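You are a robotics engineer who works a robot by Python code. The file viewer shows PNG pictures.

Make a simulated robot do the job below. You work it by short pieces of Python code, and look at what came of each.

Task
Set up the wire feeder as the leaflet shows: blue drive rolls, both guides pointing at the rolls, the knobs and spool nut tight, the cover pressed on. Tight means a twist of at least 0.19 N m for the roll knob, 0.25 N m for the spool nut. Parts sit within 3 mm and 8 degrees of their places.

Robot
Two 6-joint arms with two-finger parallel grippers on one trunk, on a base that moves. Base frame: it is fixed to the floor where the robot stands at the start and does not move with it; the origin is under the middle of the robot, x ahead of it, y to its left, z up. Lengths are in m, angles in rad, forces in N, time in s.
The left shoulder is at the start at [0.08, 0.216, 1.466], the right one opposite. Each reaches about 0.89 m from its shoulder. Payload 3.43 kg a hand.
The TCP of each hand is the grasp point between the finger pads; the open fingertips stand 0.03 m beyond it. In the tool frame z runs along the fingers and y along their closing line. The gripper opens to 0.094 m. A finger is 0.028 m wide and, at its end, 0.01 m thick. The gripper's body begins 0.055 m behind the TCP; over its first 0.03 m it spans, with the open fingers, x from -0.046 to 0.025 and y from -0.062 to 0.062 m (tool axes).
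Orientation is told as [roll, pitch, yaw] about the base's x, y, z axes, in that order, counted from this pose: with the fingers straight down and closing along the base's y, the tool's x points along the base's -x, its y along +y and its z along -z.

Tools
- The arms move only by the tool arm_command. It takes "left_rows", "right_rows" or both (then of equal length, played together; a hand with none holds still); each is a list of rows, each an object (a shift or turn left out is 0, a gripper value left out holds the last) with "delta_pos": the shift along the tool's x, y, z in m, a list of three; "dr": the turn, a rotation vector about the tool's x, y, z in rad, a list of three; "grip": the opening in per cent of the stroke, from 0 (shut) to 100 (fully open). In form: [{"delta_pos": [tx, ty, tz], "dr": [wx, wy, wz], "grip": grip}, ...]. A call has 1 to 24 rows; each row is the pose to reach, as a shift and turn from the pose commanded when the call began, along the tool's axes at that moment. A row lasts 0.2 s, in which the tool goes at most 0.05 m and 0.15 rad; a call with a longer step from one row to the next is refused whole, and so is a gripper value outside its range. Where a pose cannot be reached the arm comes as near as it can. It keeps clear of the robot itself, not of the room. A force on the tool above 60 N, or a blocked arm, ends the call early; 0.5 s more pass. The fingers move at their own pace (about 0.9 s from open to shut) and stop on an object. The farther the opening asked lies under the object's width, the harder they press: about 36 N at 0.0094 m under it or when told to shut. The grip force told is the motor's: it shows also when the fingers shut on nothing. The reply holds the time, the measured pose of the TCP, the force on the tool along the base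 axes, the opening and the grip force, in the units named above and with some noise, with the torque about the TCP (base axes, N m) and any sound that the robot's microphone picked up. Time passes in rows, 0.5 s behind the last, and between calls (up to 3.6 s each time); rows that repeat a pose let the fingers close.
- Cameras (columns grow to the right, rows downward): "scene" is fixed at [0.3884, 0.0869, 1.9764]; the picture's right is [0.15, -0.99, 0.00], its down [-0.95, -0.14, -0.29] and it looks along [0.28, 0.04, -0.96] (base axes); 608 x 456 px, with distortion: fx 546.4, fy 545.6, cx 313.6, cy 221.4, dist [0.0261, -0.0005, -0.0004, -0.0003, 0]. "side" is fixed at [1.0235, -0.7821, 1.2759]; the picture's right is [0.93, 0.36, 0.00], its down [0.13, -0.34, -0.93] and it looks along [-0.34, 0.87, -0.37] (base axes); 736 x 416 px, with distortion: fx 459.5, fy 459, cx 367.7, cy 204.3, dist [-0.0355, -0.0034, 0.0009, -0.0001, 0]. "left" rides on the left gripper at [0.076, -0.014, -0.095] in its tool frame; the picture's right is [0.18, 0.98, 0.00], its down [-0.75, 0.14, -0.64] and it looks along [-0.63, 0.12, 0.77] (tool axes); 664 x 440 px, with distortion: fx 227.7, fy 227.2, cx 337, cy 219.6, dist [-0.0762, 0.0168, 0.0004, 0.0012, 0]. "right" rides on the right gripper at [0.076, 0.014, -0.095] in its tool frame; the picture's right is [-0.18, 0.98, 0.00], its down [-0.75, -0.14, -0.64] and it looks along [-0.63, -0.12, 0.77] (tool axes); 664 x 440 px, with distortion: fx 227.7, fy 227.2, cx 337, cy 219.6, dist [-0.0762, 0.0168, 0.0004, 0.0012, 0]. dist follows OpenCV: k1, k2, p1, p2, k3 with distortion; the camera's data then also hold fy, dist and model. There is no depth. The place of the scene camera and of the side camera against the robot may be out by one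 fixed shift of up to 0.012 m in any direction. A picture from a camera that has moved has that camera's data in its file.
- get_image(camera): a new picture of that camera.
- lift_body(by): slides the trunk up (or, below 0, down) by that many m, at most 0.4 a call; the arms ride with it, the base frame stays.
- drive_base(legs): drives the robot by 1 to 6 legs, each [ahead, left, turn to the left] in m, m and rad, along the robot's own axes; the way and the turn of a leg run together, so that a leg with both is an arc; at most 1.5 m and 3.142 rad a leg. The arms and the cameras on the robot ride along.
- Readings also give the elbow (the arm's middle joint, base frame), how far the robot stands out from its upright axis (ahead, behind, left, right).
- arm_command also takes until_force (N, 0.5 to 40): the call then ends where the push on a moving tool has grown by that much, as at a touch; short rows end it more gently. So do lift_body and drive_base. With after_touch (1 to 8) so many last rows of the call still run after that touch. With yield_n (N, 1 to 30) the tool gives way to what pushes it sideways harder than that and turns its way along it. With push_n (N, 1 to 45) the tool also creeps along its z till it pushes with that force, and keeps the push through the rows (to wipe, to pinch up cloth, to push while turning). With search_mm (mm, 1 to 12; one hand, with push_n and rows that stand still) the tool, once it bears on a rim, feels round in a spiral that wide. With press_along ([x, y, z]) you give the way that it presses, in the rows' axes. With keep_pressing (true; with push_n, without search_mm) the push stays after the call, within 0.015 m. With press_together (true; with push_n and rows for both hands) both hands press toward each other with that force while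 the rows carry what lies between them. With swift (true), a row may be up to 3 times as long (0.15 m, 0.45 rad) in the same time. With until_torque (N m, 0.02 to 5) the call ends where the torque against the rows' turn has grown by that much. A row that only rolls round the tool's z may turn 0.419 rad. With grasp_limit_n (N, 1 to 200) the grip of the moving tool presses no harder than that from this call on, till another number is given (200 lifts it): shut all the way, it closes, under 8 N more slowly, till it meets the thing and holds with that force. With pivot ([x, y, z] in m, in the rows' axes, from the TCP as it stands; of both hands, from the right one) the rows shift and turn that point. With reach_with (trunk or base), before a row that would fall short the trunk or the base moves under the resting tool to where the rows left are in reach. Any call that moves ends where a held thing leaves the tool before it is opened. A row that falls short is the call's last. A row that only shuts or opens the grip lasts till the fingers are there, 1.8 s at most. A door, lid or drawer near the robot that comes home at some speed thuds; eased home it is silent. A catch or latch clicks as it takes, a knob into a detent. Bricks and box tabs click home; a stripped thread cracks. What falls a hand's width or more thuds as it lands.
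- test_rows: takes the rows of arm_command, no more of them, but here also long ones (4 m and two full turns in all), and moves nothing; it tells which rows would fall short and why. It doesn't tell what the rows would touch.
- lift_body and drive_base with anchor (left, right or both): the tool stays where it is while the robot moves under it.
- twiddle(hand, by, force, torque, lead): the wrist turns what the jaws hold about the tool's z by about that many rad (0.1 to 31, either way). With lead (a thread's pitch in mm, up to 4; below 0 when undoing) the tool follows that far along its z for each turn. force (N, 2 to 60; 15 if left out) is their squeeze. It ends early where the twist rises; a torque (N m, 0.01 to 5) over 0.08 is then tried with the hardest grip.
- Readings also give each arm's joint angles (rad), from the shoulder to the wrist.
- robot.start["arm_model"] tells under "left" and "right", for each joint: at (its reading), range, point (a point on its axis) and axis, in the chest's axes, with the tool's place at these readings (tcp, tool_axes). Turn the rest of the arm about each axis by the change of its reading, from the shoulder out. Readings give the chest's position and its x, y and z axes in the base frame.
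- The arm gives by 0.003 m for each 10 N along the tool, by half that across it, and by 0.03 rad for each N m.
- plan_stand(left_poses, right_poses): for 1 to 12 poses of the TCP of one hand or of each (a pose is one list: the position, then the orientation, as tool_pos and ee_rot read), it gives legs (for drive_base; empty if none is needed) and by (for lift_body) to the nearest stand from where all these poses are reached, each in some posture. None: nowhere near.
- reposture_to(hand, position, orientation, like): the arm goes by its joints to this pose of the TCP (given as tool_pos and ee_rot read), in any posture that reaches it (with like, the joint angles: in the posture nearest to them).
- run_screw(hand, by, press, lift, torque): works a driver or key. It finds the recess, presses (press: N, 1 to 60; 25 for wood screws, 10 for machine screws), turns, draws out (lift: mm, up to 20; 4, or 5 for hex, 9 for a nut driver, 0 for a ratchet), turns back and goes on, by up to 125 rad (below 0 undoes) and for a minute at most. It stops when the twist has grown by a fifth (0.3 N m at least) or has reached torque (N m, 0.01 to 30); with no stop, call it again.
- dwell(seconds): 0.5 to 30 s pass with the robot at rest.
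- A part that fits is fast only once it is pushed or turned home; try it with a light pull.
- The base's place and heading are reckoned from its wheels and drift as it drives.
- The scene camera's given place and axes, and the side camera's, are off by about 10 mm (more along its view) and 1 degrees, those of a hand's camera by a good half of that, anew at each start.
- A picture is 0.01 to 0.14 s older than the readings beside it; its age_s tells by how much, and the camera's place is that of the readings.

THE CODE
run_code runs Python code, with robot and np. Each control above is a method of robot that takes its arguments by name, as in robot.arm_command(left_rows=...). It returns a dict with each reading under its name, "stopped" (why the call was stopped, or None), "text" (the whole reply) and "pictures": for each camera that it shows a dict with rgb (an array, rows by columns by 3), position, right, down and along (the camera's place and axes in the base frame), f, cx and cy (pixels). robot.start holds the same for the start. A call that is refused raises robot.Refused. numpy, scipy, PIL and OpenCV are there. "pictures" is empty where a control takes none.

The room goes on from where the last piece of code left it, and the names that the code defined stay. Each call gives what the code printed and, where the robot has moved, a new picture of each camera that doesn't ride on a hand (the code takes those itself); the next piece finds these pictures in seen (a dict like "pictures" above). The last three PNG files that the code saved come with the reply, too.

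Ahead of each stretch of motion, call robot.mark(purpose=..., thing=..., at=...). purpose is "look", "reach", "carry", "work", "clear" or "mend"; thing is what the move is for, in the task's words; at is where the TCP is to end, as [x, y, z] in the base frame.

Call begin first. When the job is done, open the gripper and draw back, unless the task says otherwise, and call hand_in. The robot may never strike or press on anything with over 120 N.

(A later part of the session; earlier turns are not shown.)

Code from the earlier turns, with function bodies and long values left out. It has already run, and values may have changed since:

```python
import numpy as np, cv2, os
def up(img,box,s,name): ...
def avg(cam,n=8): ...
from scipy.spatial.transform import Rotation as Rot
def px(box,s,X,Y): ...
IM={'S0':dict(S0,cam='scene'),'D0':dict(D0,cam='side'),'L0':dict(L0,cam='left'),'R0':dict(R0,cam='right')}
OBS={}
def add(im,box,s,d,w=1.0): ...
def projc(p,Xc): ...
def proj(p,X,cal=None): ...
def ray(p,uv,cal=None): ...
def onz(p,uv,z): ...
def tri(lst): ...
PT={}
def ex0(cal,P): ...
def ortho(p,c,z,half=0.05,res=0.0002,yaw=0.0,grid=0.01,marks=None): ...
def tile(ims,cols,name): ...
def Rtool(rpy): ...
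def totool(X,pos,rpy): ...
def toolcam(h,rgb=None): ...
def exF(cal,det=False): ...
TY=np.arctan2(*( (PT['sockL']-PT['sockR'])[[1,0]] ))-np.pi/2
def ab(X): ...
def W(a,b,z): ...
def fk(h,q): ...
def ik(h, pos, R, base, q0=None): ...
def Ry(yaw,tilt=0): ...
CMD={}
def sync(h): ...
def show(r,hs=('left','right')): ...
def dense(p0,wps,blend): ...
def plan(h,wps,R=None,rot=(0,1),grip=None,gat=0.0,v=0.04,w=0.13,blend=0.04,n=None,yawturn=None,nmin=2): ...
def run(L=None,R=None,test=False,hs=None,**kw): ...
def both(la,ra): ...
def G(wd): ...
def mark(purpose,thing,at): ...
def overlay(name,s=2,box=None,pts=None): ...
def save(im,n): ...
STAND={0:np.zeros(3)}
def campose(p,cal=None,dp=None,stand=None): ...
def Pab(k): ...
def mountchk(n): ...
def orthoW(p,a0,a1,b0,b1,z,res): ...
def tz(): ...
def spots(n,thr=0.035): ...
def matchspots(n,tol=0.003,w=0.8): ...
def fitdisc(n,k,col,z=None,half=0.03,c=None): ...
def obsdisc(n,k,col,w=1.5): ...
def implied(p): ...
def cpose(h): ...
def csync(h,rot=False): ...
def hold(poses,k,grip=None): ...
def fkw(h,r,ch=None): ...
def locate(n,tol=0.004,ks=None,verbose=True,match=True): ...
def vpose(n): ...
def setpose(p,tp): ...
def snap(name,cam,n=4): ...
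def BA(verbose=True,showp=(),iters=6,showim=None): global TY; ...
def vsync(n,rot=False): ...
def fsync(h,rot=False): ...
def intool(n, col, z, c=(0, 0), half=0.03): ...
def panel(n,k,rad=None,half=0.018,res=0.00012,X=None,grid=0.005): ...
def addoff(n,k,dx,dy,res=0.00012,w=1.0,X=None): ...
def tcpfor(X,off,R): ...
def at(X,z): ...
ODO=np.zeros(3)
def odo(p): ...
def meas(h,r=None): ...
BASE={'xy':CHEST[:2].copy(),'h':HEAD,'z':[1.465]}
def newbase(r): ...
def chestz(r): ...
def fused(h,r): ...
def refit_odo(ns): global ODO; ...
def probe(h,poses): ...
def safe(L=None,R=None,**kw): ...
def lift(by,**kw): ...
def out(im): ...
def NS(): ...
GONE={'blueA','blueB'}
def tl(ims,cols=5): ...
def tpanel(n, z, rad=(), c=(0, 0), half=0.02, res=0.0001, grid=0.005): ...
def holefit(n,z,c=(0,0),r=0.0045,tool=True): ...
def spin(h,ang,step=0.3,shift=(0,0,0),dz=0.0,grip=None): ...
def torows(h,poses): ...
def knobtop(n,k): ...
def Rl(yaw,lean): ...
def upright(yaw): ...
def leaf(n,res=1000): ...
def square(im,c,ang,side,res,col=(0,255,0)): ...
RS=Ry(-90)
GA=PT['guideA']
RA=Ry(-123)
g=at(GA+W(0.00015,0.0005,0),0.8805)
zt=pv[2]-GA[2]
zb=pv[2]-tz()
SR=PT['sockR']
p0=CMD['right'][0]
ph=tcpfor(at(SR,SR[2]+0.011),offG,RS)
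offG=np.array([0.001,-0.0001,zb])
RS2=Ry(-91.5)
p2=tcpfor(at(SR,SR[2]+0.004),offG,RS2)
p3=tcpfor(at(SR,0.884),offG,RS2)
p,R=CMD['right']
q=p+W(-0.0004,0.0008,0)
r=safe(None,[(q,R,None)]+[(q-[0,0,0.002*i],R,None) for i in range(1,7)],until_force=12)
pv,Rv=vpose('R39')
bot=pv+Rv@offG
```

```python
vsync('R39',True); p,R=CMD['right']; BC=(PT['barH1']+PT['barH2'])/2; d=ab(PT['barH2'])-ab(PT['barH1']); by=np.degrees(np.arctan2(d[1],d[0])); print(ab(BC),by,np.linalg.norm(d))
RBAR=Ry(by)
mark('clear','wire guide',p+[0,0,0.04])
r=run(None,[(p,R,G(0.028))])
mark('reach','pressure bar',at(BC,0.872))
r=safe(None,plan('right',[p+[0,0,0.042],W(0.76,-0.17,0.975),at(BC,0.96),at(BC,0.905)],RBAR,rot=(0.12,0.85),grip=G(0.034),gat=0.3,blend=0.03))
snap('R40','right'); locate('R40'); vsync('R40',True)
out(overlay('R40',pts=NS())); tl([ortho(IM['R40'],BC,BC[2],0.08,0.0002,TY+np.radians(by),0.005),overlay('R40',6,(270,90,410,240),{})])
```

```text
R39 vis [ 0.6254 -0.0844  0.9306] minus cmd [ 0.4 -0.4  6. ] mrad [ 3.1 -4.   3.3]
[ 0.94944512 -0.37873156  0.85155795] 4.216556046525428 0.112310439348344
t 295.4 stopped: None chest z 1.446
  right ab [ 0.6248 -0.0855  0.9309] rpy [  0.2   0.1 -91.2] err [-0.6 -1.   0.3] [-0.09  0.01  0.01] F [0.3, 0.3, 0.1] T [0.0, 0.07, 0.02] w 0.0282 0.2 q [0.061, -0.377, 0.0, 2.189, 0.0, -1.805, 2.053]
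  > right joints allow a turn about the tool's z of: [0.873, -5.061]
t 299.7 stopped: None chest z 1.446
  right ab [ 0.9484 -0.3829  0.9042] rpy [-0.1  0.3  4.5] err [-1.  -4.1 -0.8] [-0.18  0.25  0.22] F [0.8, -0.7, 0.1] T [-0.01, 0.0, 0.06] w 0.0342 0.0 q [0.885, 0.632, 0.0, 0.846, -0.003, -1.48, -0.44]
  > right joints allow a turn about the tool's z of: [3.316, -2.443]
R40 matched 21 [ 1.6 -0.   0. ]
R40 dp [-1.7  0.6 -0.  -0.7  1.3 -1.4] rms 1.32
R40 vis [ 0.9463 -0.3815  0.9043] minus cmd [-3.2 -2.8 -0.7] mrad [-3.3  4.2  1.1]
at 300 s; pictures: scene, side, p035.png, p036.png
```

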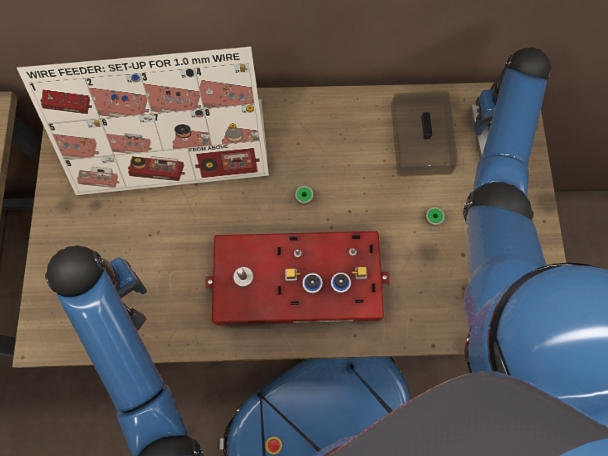

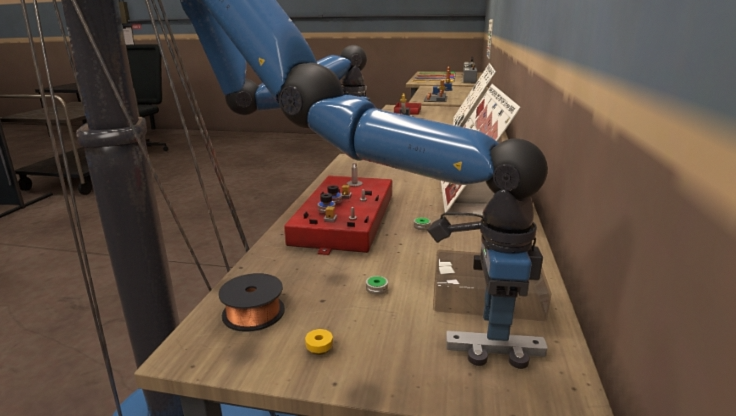

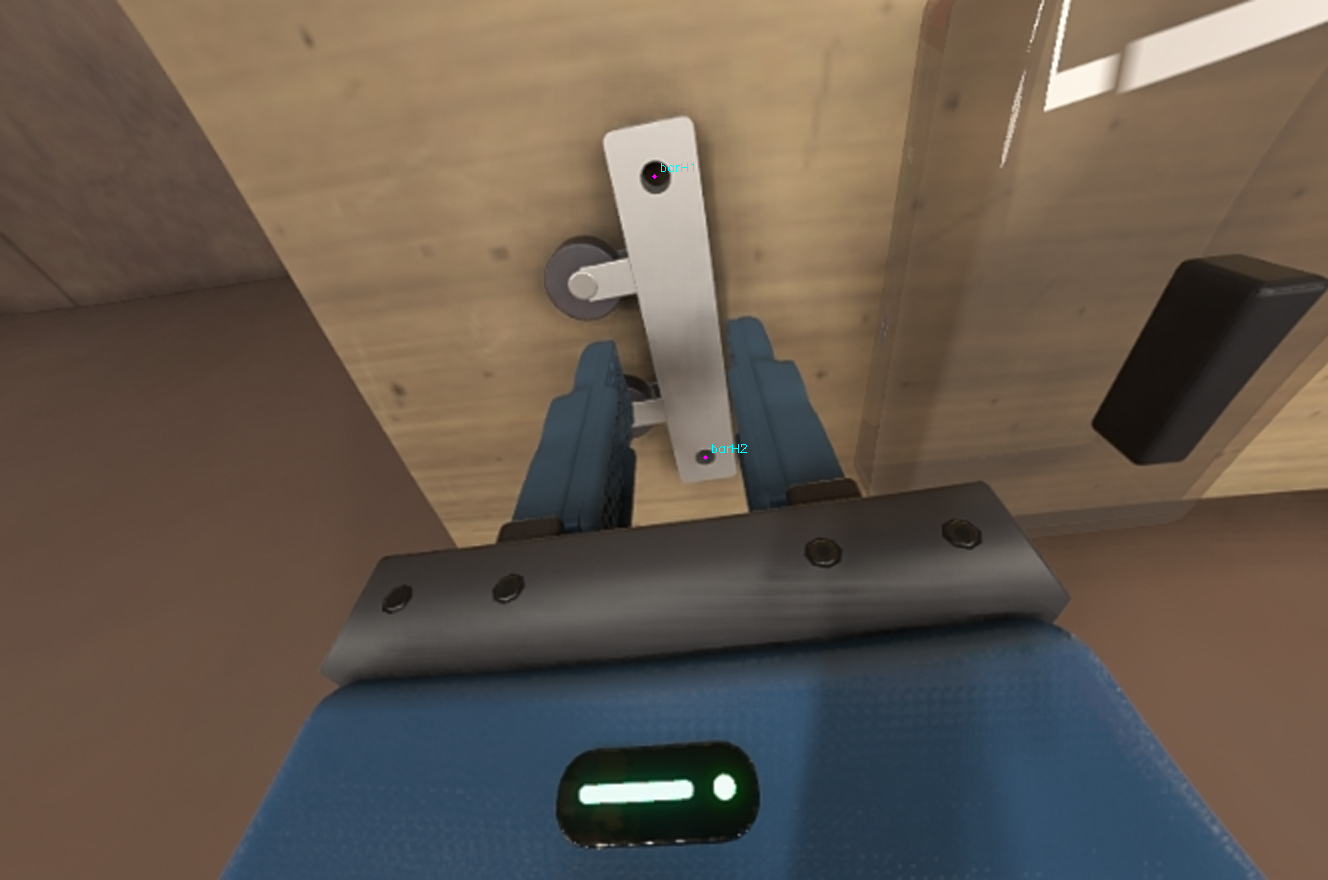

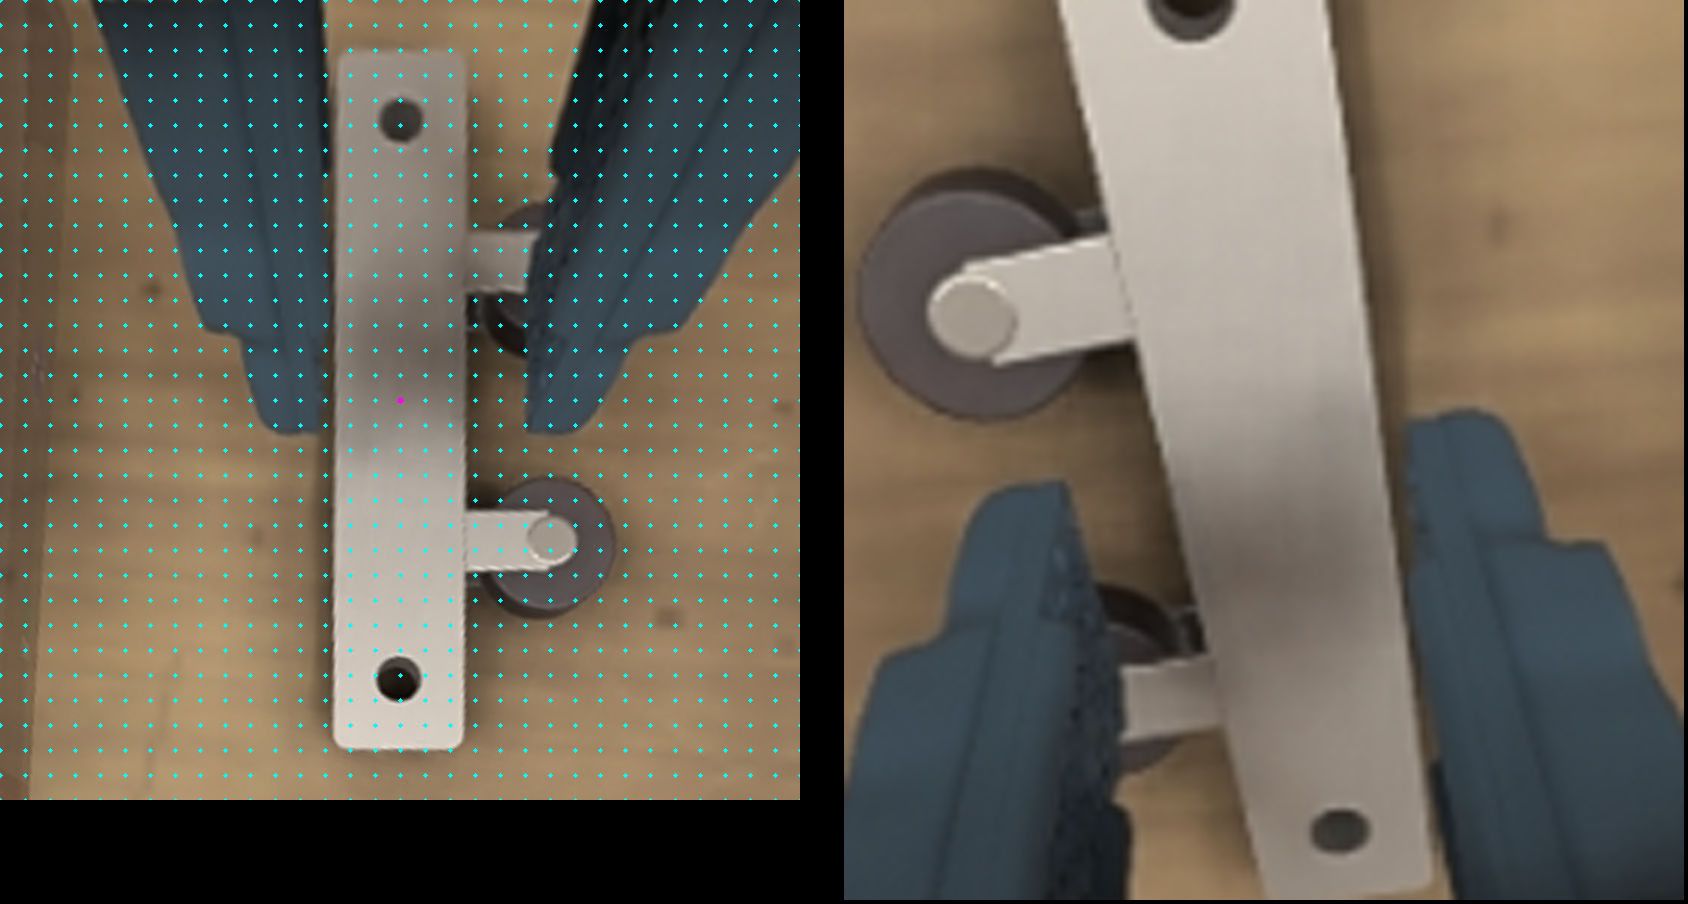

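```python
by=4.0; RBAR=Ry(by); g=at(BC+W(0.0001,0.0008,0),0.8715)
mark('reach','pressure bar',g)
r=safe(None,plan('right',[g+[0,0,0.02],g],RBAR,rot=(0,0.4),v=0.005,blend=0.008),until_force=5)
snap('R41','right'); locate('R41'); pv,Rv=vpose('R41'); zt=pv[2]-BC[2]; print(ab(pv),zt)
h1,d1=holefit('R41',zt,(0.056,0)); h2,d2=holefit('R41',zt,(-0.056,0)); print(h1,d1,h2,d2)
tl([tpanel('R41',zt,half=0.08,res=0.0002),overlay('R41',6,(270,110,410,240),{})])
```

```text
t 301.7 stopped: None chest z 1.4465
  right ab [ 0.9532 -0.3802  0.8729] rpy [-0.2  0.2  3.8] err [ 3.7 -2.3  1.4] [-0.22  0.19 -0.25] F [-0.1, -0.2, 0.3] T [-0.02, 0.01, -0.01] w 0.0342 0.1 q [0.878, 0.688, 0.0, 0.639, -0.005, -1.33, -0.421]
  > right joints allow a turn about the tool's z of: [3.316, -2.443]
R41 matched 20 [ 1.4 -0.7 -0. ]
R41 dp [-1.2  1.1 -0.4 -0.3  0.8 -0.2] rms 0.87
[ 0.9497859  -0.37813258  0.87208569] 0.0205277439729199
[ 0.05606613 -0.00069647  0.02052774] 0.008800453306925622 [-0.05576617 -0.00035599  0.02052774] 0.008716866003956507
at 302 s; pictures: scene, side, p037.png
```

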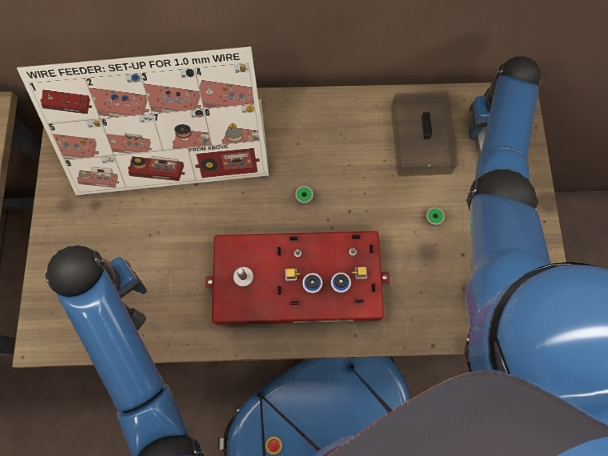

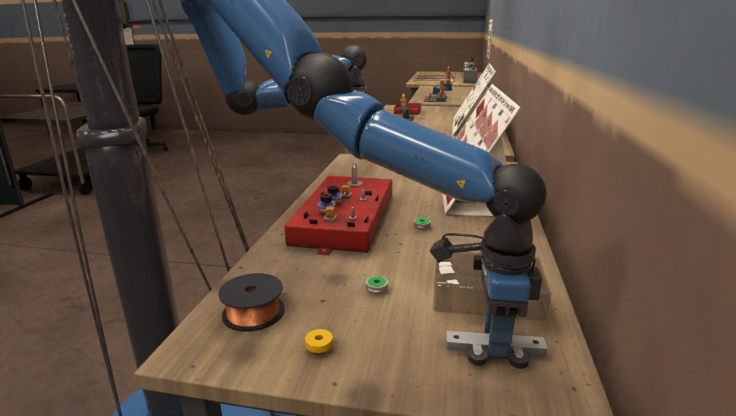

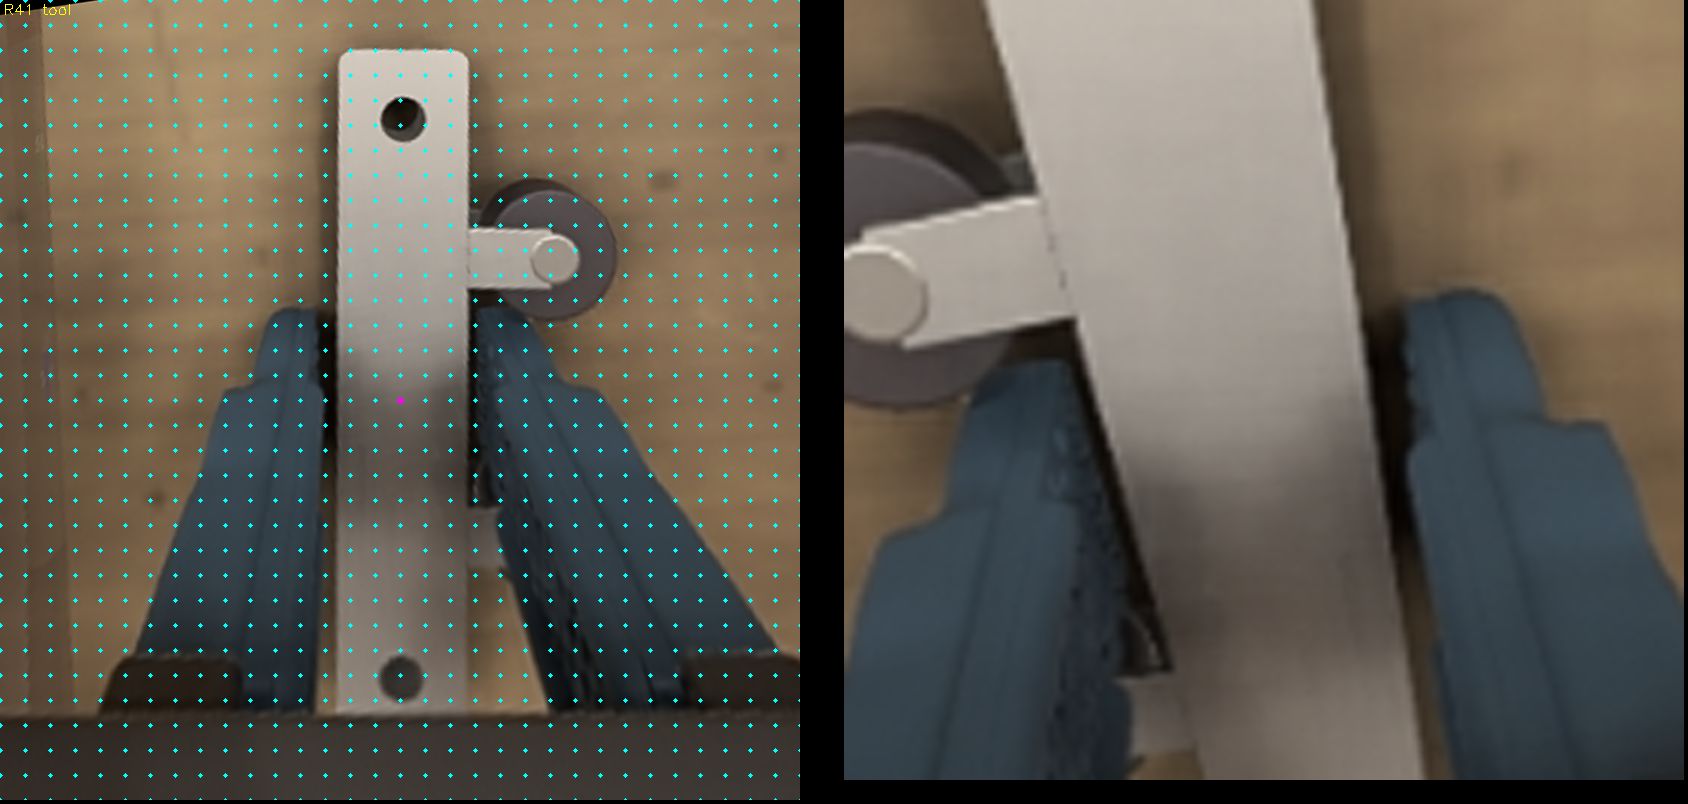

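```python
mark('reach','pressure bar',CMD['right'][0])
r=run(None,[(CMD['right'][0],CMD['right'][1],0)])
snap('R42','right'); locate('R42'); pv,Rv=vpose('R42'); zt=pv[2]-BC[2]; zb=pv[2]-tz()
h1,d1=holefit('R42',zt,(0.056,0)); h2,d2=holefit('R42',zt,(-0.056,0)); print(h1,d1,h2,d2,zb)
assert 0.023<r['right_width']<0.028
GONE|={'barH1','barH2'}; vsync('R42',True); p0=CMD['right'][0]
PC=(PT['pinLT']+PT['pinRT'])/2; offB=np.r_[((h1+h2)/2)[:2],zb]; RP=Ry(-90)
ph=tcpfor(at(PC,PC[2]+0.009),offB,RP)
mark('carry','pressure bar',ph)
r=safe(None,plan('right',[p0+[0,0,0.09],W(0.80,-0.18,0.975),ph+W(0.012,0,0.017),ph],RP,rot=(0.2,0.85),blend=0.03))
snap('R43','right'); locate('R43')
h1,d1=holefit('R43',zt,(0.056,0)); h2,d2=holefit('R43',zt,(-0.056,0)); print(h1,d1,h2,d2)
out(overlay('R43',pts=NS())); tl([tpanel('R43',zt,half=0.08,res=0.0002),panel('R43','pinLB',[0.008],0.03,0.000075)])
```

```text
t 302.5 stopped: None chest z 1.4465
  right ab [ 0.9505 -0.3781  0.8724] rpy [-0.2 -0.3  4. ] err [ 0.9 -0.2  0.9] [-0.09 -0.37 -0.08] F [0.1, 0.0, 0.3] T [0.05, -0.03, 0.04] w 0.0254 36.1 q [0.88, 0.674, 0.0, 0.663, 0.0, -1.332, -0.424]
  > right joints allow a turn about the tool's z of: [3.316, -2.443]
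R42 matched 20 [ 0.6 -0.2 -0. ]
R42 dp [-0.6  0.9 -0.2 -1.6  0.1 -1.2] rms 0.67
[ 0.05571172 -0.00044615  0.02022171] 0.008813103614942173 [-0.05554553 -0.0001787   0.02022171] 0.008620661756926183 0.03424641692888186
R42 vis [ 0.9491 -0.378   0.8718] minus cmd [-0.5 -0.1  0.3] mrad [-2.8 -5.3 -5.5]
t 307.0 stopped: None chest z 1.4465
  right ab [ 0.672  -0.0142  0.96  ] rpy [ -0.1   0.2 -89.9] err [ 1.7 -0.8  2.7] [0.15 0.14 0.07] F [-0.2, -0.3, -2.2] T [0.0, -0.02, 0.02] w 0.0254 36.5 q [-0.087, -0.136, 0.0, 2.084, 0.002, -1.95, 2.182]
  > right joints allow a turn about the tool's z of: [0.698, -5.061]
R43 matched 36 [-0.6 -2.1  0. ]
R43 dp [0.9 1.9 0.  0.3 0.5 0.5] rms 0.42
[ 0.05557333 -0.00042462  0.02022171] 0.008961383887843918 [-0.05563609 -0.00023327  0.02022171] 0.008544445885785353
at 307 s; pictures: scene, side, p038.png, p039.png
```

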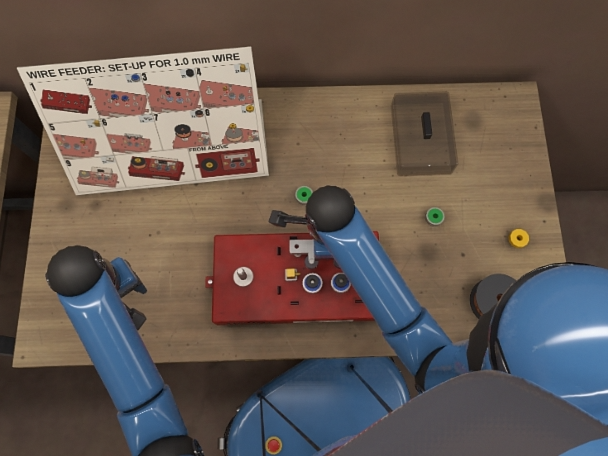

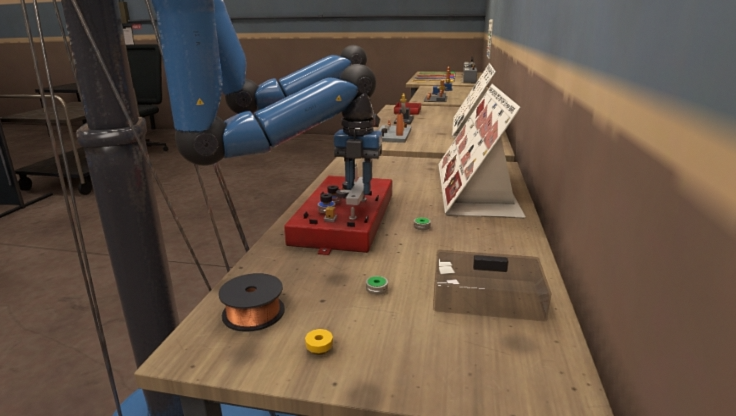

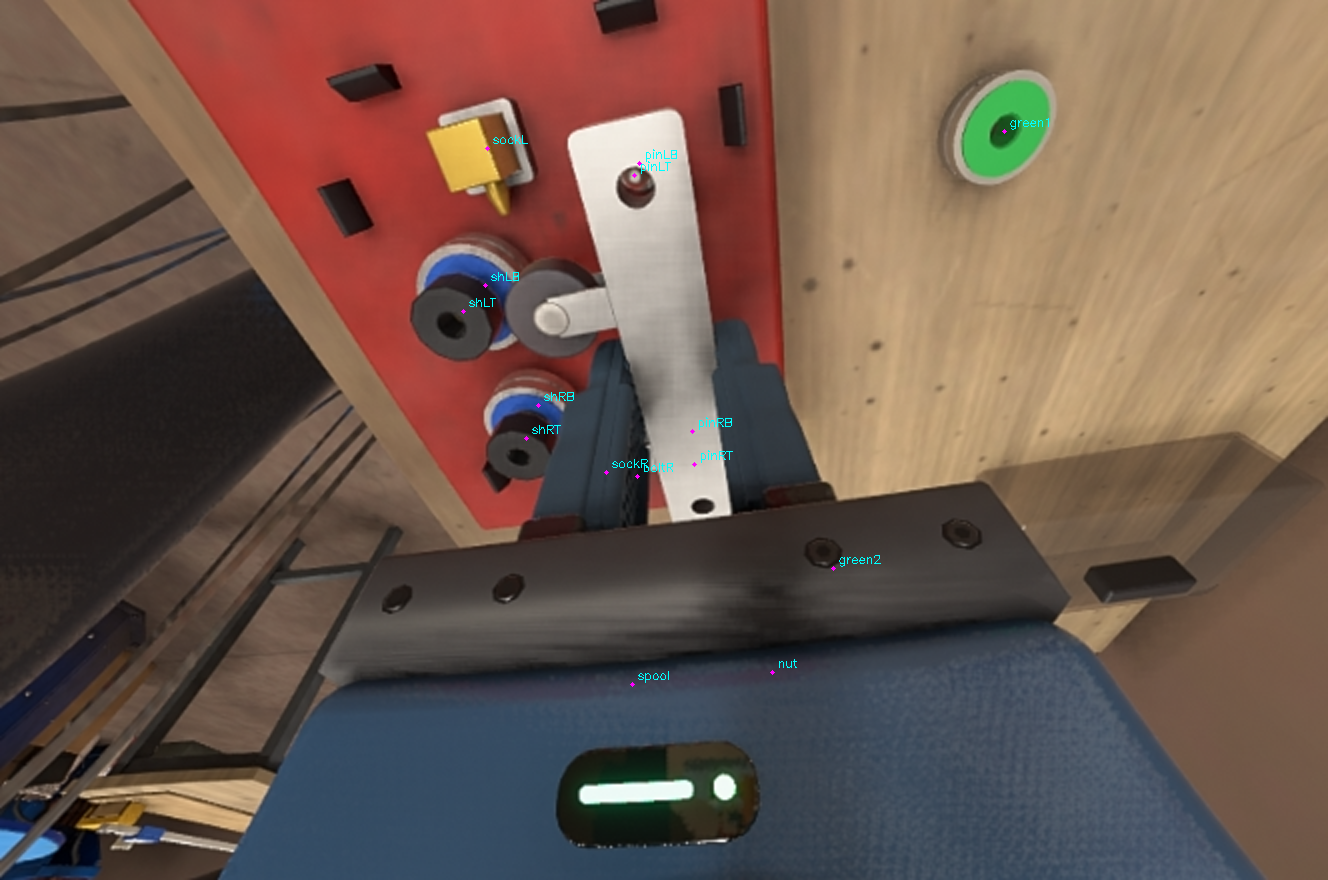

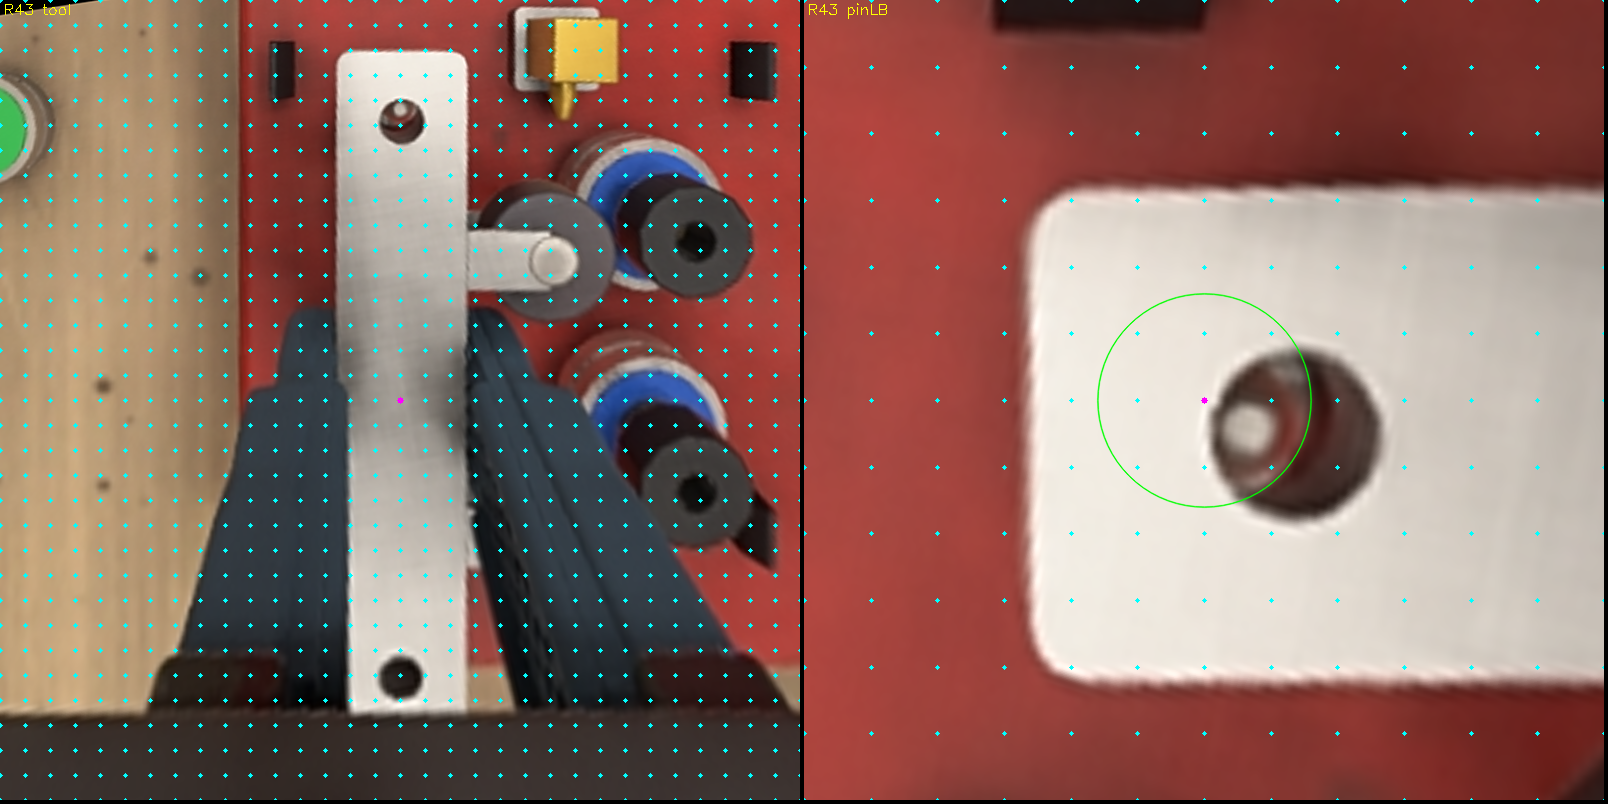

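```python
t,d=ray(IM['R43'],px((0,0),2,634.5,175.5)); print('pin tip seen',ab(onz(IM['R43'],px((0,0),2,634.5,175.5),PT['pinLT'][2])),ab(PT['pinLT']))
Xs=PT['pinLB']+W(-(427-400)*0.000075,-(1247-804-400)*0.000075,0); OBS[('R43','pinLT')]=(proj(IM['R43'],Xs)[0],3.0); print(ab(onz(IM['R43'],OBS[('R43','pinLT')][0],PT['pinLT'][2])))
locate('R43',match=False); vsync('R43',True)
dirT=(h1-h2)[:2]; dirT/=np.linalg.norm(dirT); offB=np.r_[h1[:2]-[0.0001,0]-0.056*dirT,zb]
dW=ab(PT['pinLT'])-ab(PT['pinRT']); yawp=np.degrees(np.arctan2(dW[1],dW[0]))-180+np.degrees(np.arctan2(dirT[1],dirT[0])); RP=Ry(yawp); print(offB,yawp,ab(RP@np.r_[dirT,0]),dW/np.linalg.norm(dW))
p2=tcpfor(at(PC,PC[2]+0.004),offB,RP); p3=tcpfor(at(PC,PT['pinLB'][2]-0.005),offB,RP)
mark('carry','pressure bar',tcpfor(at(PC,PT['pinLB'][2]),offB,RP))
r=safe(None,plan('right',[p2,p3],RP,rot=(0,0.2),v=0.004,blend=0.002),until_force=9)
snap('R44','right'); locate('R44'); pv,Rv=vpose('R44'); print('bar bottom',ab(pv+Rv@offB),ab(PT['pinLB']))
tl([tpanel('R44',zt,half=0.08,res=0.0002)])
```

```text
pin tip seen [0.6701138  0.04248573 0.91405549] [0.67010282 0.04269741 0.91405549]
[0.67016461 0.04248165 0.91405549]
R43 dp [ 0.8  2.2  0.1 -0.3  0.6  0.1] rms 0.41
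R43 vis [ 0.6724 -0.0121  0.9601] minus cmd [2.  1.3 2.8] mrad [ 0.4  3.  -1.9]
[-0.00052658 -0.00032826  0.03424642] -90.14270593665634 [7.70046122e-04 9.99999704e-01 0.00000000e+00] [ 7.70046066e-04  9.99999630e-01 -3.84148341e-04]
t 309.8 stopped: stopped in row 12 (right hand): the force on the tool changed by as much as was asked; the commanded pose now lies on the row's line, as far along as the tool got chest z 1.4464
  right ab [ 0.6707 -0.0151  0.9259] rpy [  0.   -0.2 -89.9] err [ 0.3 -2.3  5.5] [-0.17 -0.03  0.16] F [0.7, 0.1, -1.1] T [-0.03, -0.01, 0.03] w 0.0254 36.2 q [-0.089, -0.159, 0.0, 1.998, -0.002, -1.841, 2.182]
  > right joints allow a turn about the tool's z of: [0.698, -5.061]
  > stopped in row 12 (right hand): the force on the tool changed by as much as was asked; the commanded pose now lies on the row's line, as far along as the tool got
R44 matched 27 [ 0.1 -2.1  0. ]
R44 dp [ 0.5  1.6 -0.4 -0.3  0.7  1. ] rms 0.3
bar bottom [ 0.67070512 -0.01408915  0.89155307] [0.67007702 0.04263106 0.89114601]
at 310 s; pictures: scene, side, p040.png
```

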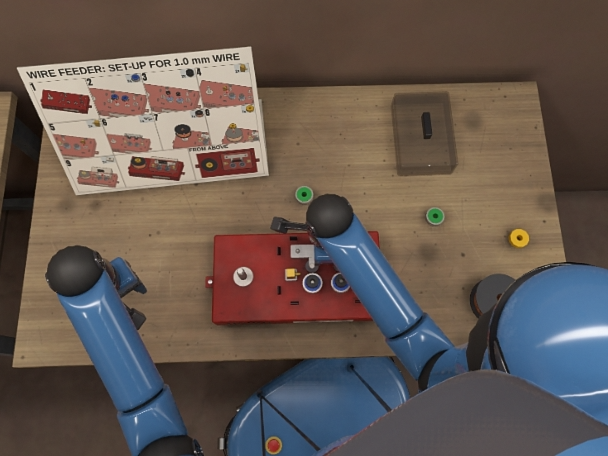

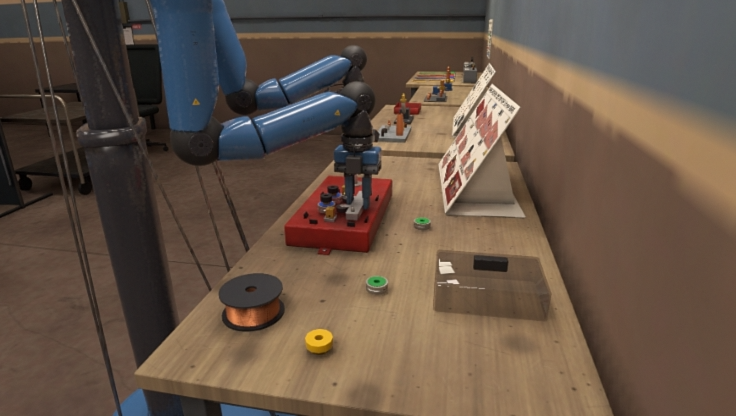

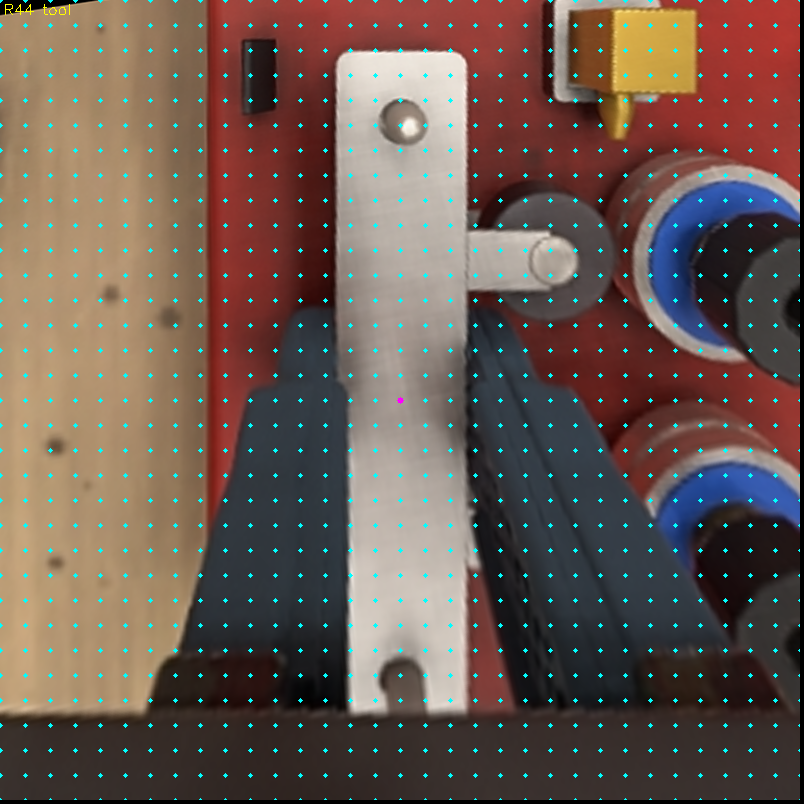

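```python
pr,Rr=IM['R0']['tool']; s_=STAND[0]; Rz=Rot.from_euler('z',s_[2]).as_matrix(); pr=Rz@pr+[s_[0],s_[1],0]; Rr=Rz@Rr
for (X,Y) in [(735,418),(705,180),(838,118),(885,365)]:
    t,d=ray(IM['D0'],px((125,140),12,X,Y)); t=(t-pr)@Rr; d=d[0]@Rr
    print((X,Y),'x=-.046:',(t+d*(-0.046-t[0])/d[0]).round(4))
def drawspool(n,c,zs,rs,box,s):
    im=overlay(n,s,box,{}); th=np.linspace(0,2*np.pi,200)
    for z,r_,col in zip(zs,rs,[(255,0,0),(255,255,0),(0,255,0),(0,255,255),(255,0,255),(255,255,255)]):
        uv=proj(IM[n],np.c_[c[0]+r_*np.cos(th),c[1]+r_*np.sin(th),np.full(200,z)]); q=((uv-box[:2]+0.5)*s-0.5)
        for x,y in q[::2]: cv2.circle(im,(int(round(x)),int(round(y))),1,col,-1)
    return im
SPc=PT['spool']; T=tz(); print(ab(SPc),T)
zs=[T+0.044,T+0.041,T+0.003,T+0.003,T]; rs=[0.05,0.05,0.043,0.05,0.05]
tl([drawspool('R27',SPc,zs,rs,(55,195,185,280),8),drawspool('D0',SPc,zs,rs,(212,268,292,336),10)],2)
tl([drawspool('R0',SPc,zs,rs,(295,192,385,268),9),drawspool('R29',SPc,zs,rs,(0,90,80,215),6)],2)
```

```text
(735, 418) x=-.046: [-0.046  -0.0149 -0.0591]
(705, 180) x=-.046: [-0.046  -0.0137 -0.0906]
(838, 118) x=-.046: [-0.046   0.0117 -0.0923]
(885, 365) x=-.046: [-0.046   0.0138 -0.0578]
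[ 0.56892195 -0.36112918  0.88205843] 0.8375332466152073
at 310 s; pictures: p042.png
```

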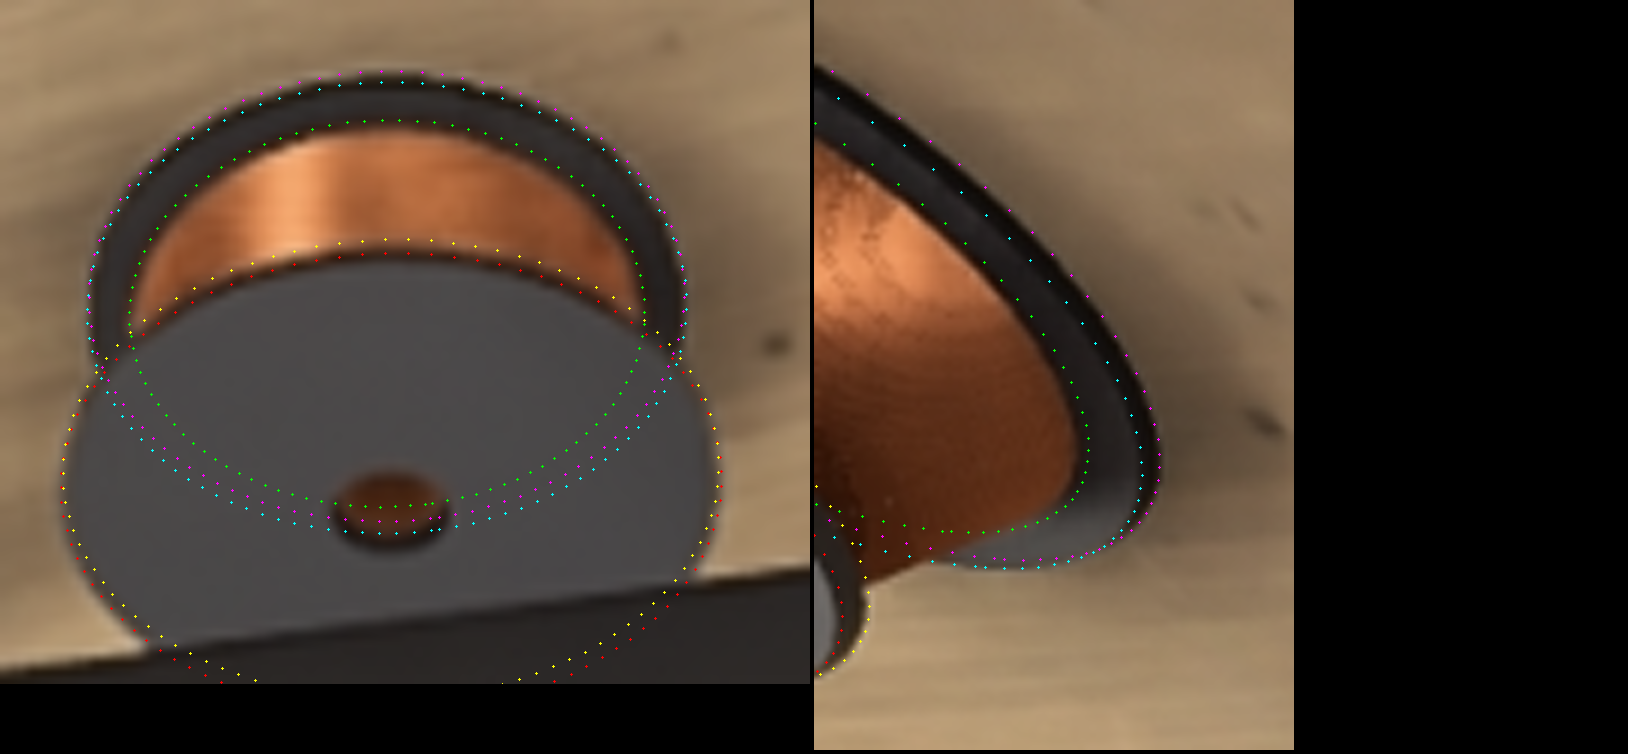

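```python
zs=[T+0.045,T+0.042,T+0.003,T+0.003,T]; rs=[0.05,0.05,0.042,0.05,0.05]; SPc=W(0.5693,-0.3612,T+0.045)
tl([drawspool('R27',SPc,zs,rs,(55,195,185,280),8)]); tl([drawspool('D0',SPc,zs,rs,(212,268,292,336),12)]); tl([drawspool('R0',SPc,zs,rs,(295,192,385,268),9),drawspool('R29',SPc,zs,rs,(0,90,80,215),6)],2)
```

```text
at 310 s; pictures: p043.png, p044.png, p045.png
```

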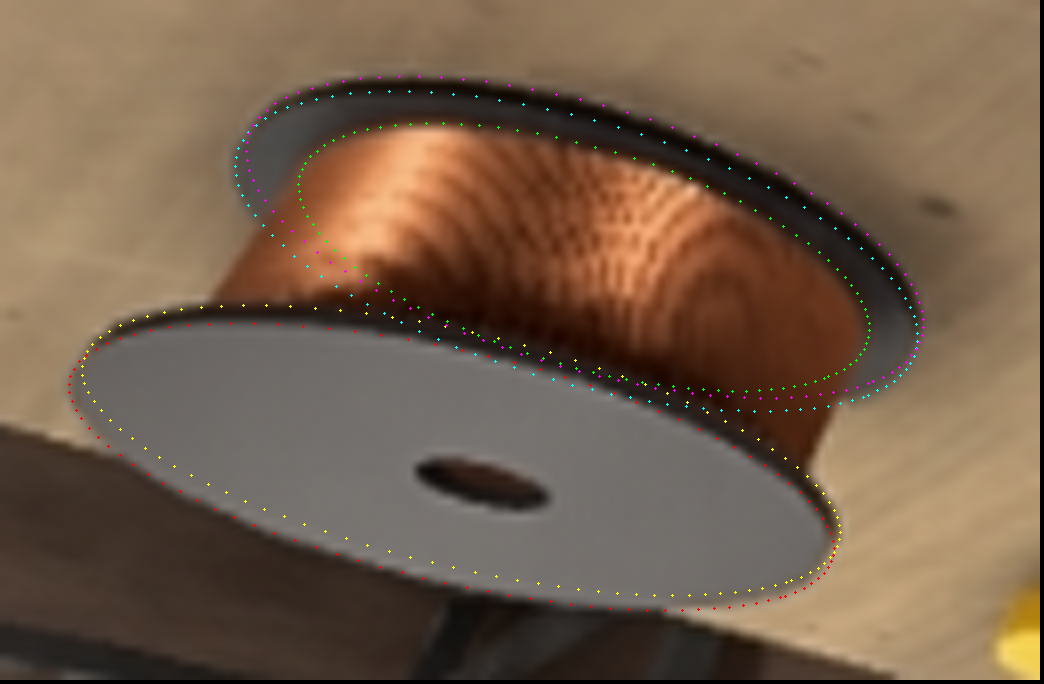

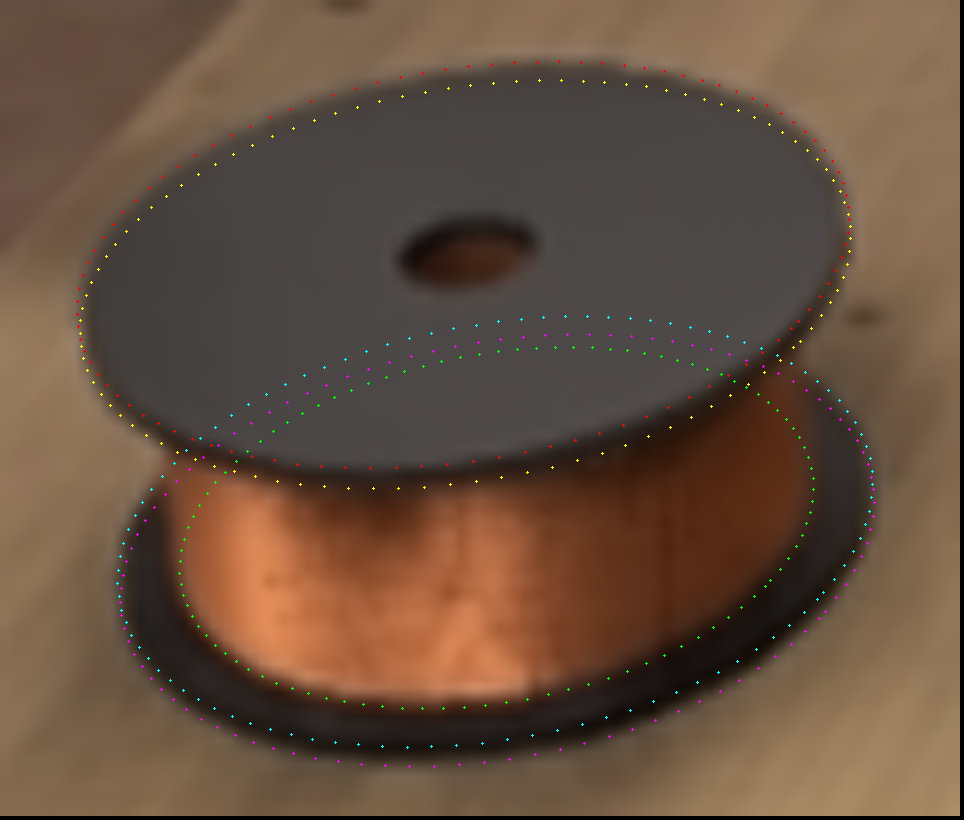

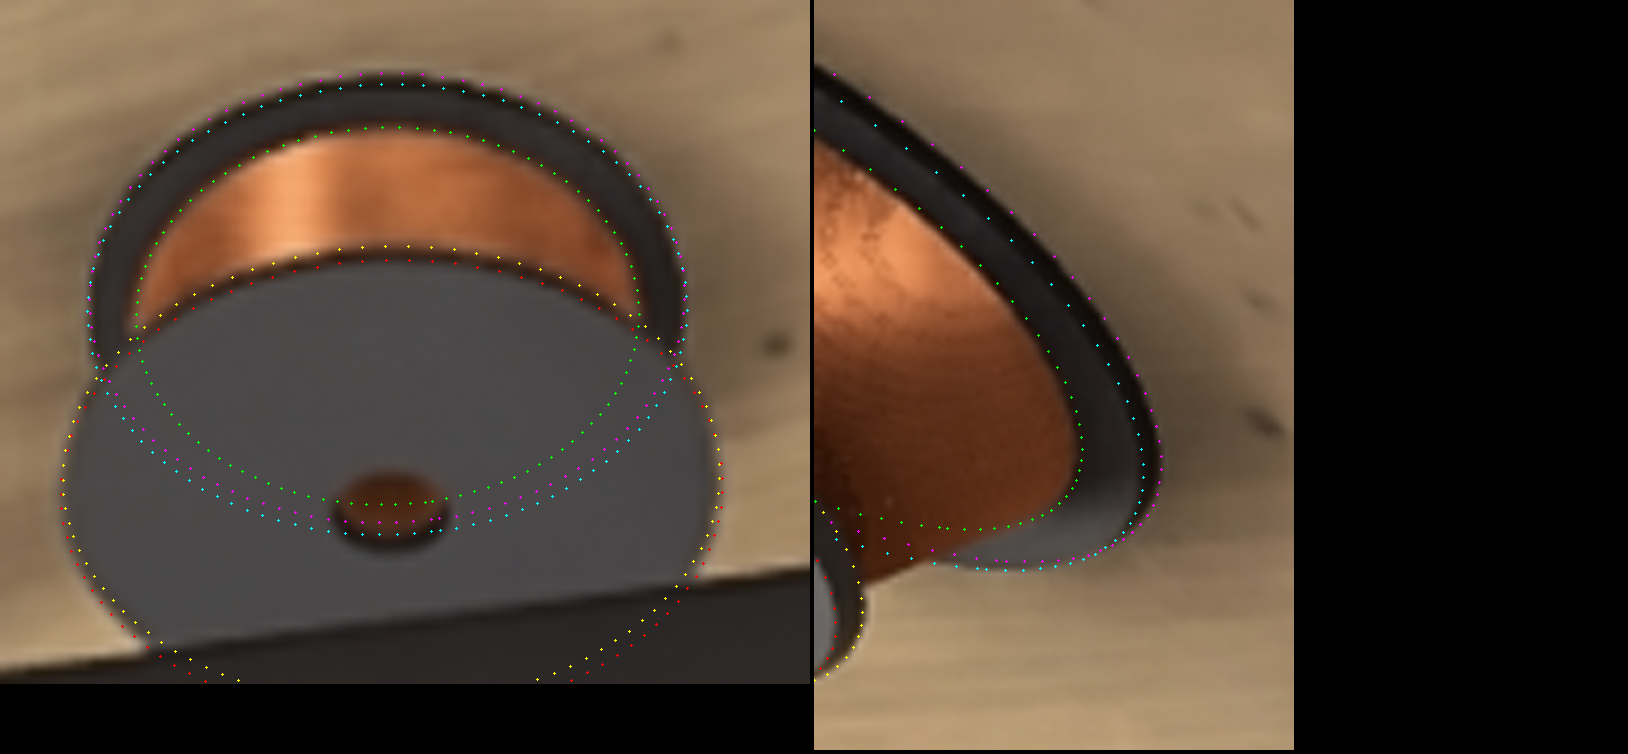

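```python
vsync('R44',True); p0,R0_=CMD['right']
TH=18.5
def side(c,zbot,psi,x0=0.0015,z0=0.0175,th=TH,back=0.0):
    R=Rl(psi,90-th); u=W(np.cos(np.radians(psi)),np.sin(np.radians(psi)),0)
    return at(c,zbot+z0)+x0*u-(0.03+back)*R[:,2],R
SPN=PT['spT']; T=tz(); base=(*odo(np.r_[BASE['xy'],0])[:2],BASE['h']+ODO[2],1.4465)
for psi in(-120,-128,-135,-145):
    pre=side(SPc,T,psi,back=0.05); g=side(SPc,T,psi)
    seq=[(p0+[0,0,0.045],R0_),(W(0.74,-0.12,0.98),Rl((psi-90)/2,25)),(pre[0]+[0,0,0.06],Rl(psi,60)),pre,g]
    q,e=ik('right',*g,base,[0.5,0,0,1,-1.2,-1.8,1.0])
    print(psi,probe('right',seq),q.round(2),round(e,4))
psi=-135; pre=side(SPc,T,psi,back=0.05); g=side(SPc,T,psi)
seq=[(p0+[0,0,0.045],R0_),(W(0.74,-0.12,0.98),Rl((psi-90)/2,25)),(pre[0]+[0,0,0.06],Rl(psi,60)),pre,g]
for ps2 in(15,25,30,35):
    s2=seq+[side(SPc,0.955,psi)]
    for u in(0.25,0.5,0.75,1):
        c=SPc+(SPN-SPc)*u+W(0.08*np.sin(np.pi*u),0,0); s2.append(side(c,0.955,psi+(ps2-psi)*u))
    s2+=[side(SPN,0.8886,ps2),side(SPN,0.8886,ps2,back=0.035)]
    print('place',ps2,probe('right',s2))
```

```text
R44 vis [ 0.6711 -0.0135  0.9258] minus cmd [ 0.7 -0.7  5.4] mrad [-3.1  0.5  1.8]
-120 row 2, 3, 4, 5 (row 2: joint 5 at its end (1 is at the shoulder); short by 0.114 m and 0.454 rad; another posture of the arm reaches the last pose; wi [ 0.47 -0.18  0.    1.36 -1.02 -1.94  2.16] 0.0
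-128 row 2, 3, 4, 5 (row 2: joint 5 at its end (1 is at the shoulder); short by 0.114 m and 0.489 rad; another posture of the arm reaches the last pose; wi [ 0.53 -0.11  0.    1.3  -0.98 -2.    2.2 ] 0.0
-135 row 2, 3, 4, 5 (row 2: joint 5 at its end (1 is at the shoulder); short by 0.114 m and 0.524 rad; the last pose is in reach with the trunk moved by 0. [ 0.6  -0.06  0.    1.25 -0.94 -2.01  2.23] 0.0087
-145 row 2, 3, 4, 5 (row 2: joint 5 at its end (1 is at the shoulder); short by 0.115 m and 0.576 rad; the last pose is in reach with the trunk moved by 0. [ 0.7   0.01  0.    1.15 -0.89 -2.01  2.3 ] 0.0236
place 15 row 2, 3, 4, 5, 6, 7, 8, 9, 10, 11, 12 (row 2: joint 5 at its end (1 is at the shoulder); short by 0.114 m and 0.524 rad; no clear posture reaches the
place 25 row 2, 3, 4, 5, 6, 7, 8, 9, 12 (row 2: joint 5 at its end (1 is at the shoulder); short by 0.114 m and 0.524 rad; no clear posture reaches the last po
place 30 row 2, 3, 4, 5, 6, 7, 8, 9, 12 (row 2: joint 5 at its end (1 is at the shoulder); short by 0.114 m and 0.524 rad; no clear posture reaches the last po
place 35 row 2, 3, 4, 5, 6, 7, 8, 12 (row 2: joint 5 at its end (1 is at the shoulder); short by 0.114 m and 0.524 rad; no clear posture reaches the last pose
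at 310 s; pictures: scene, side
```

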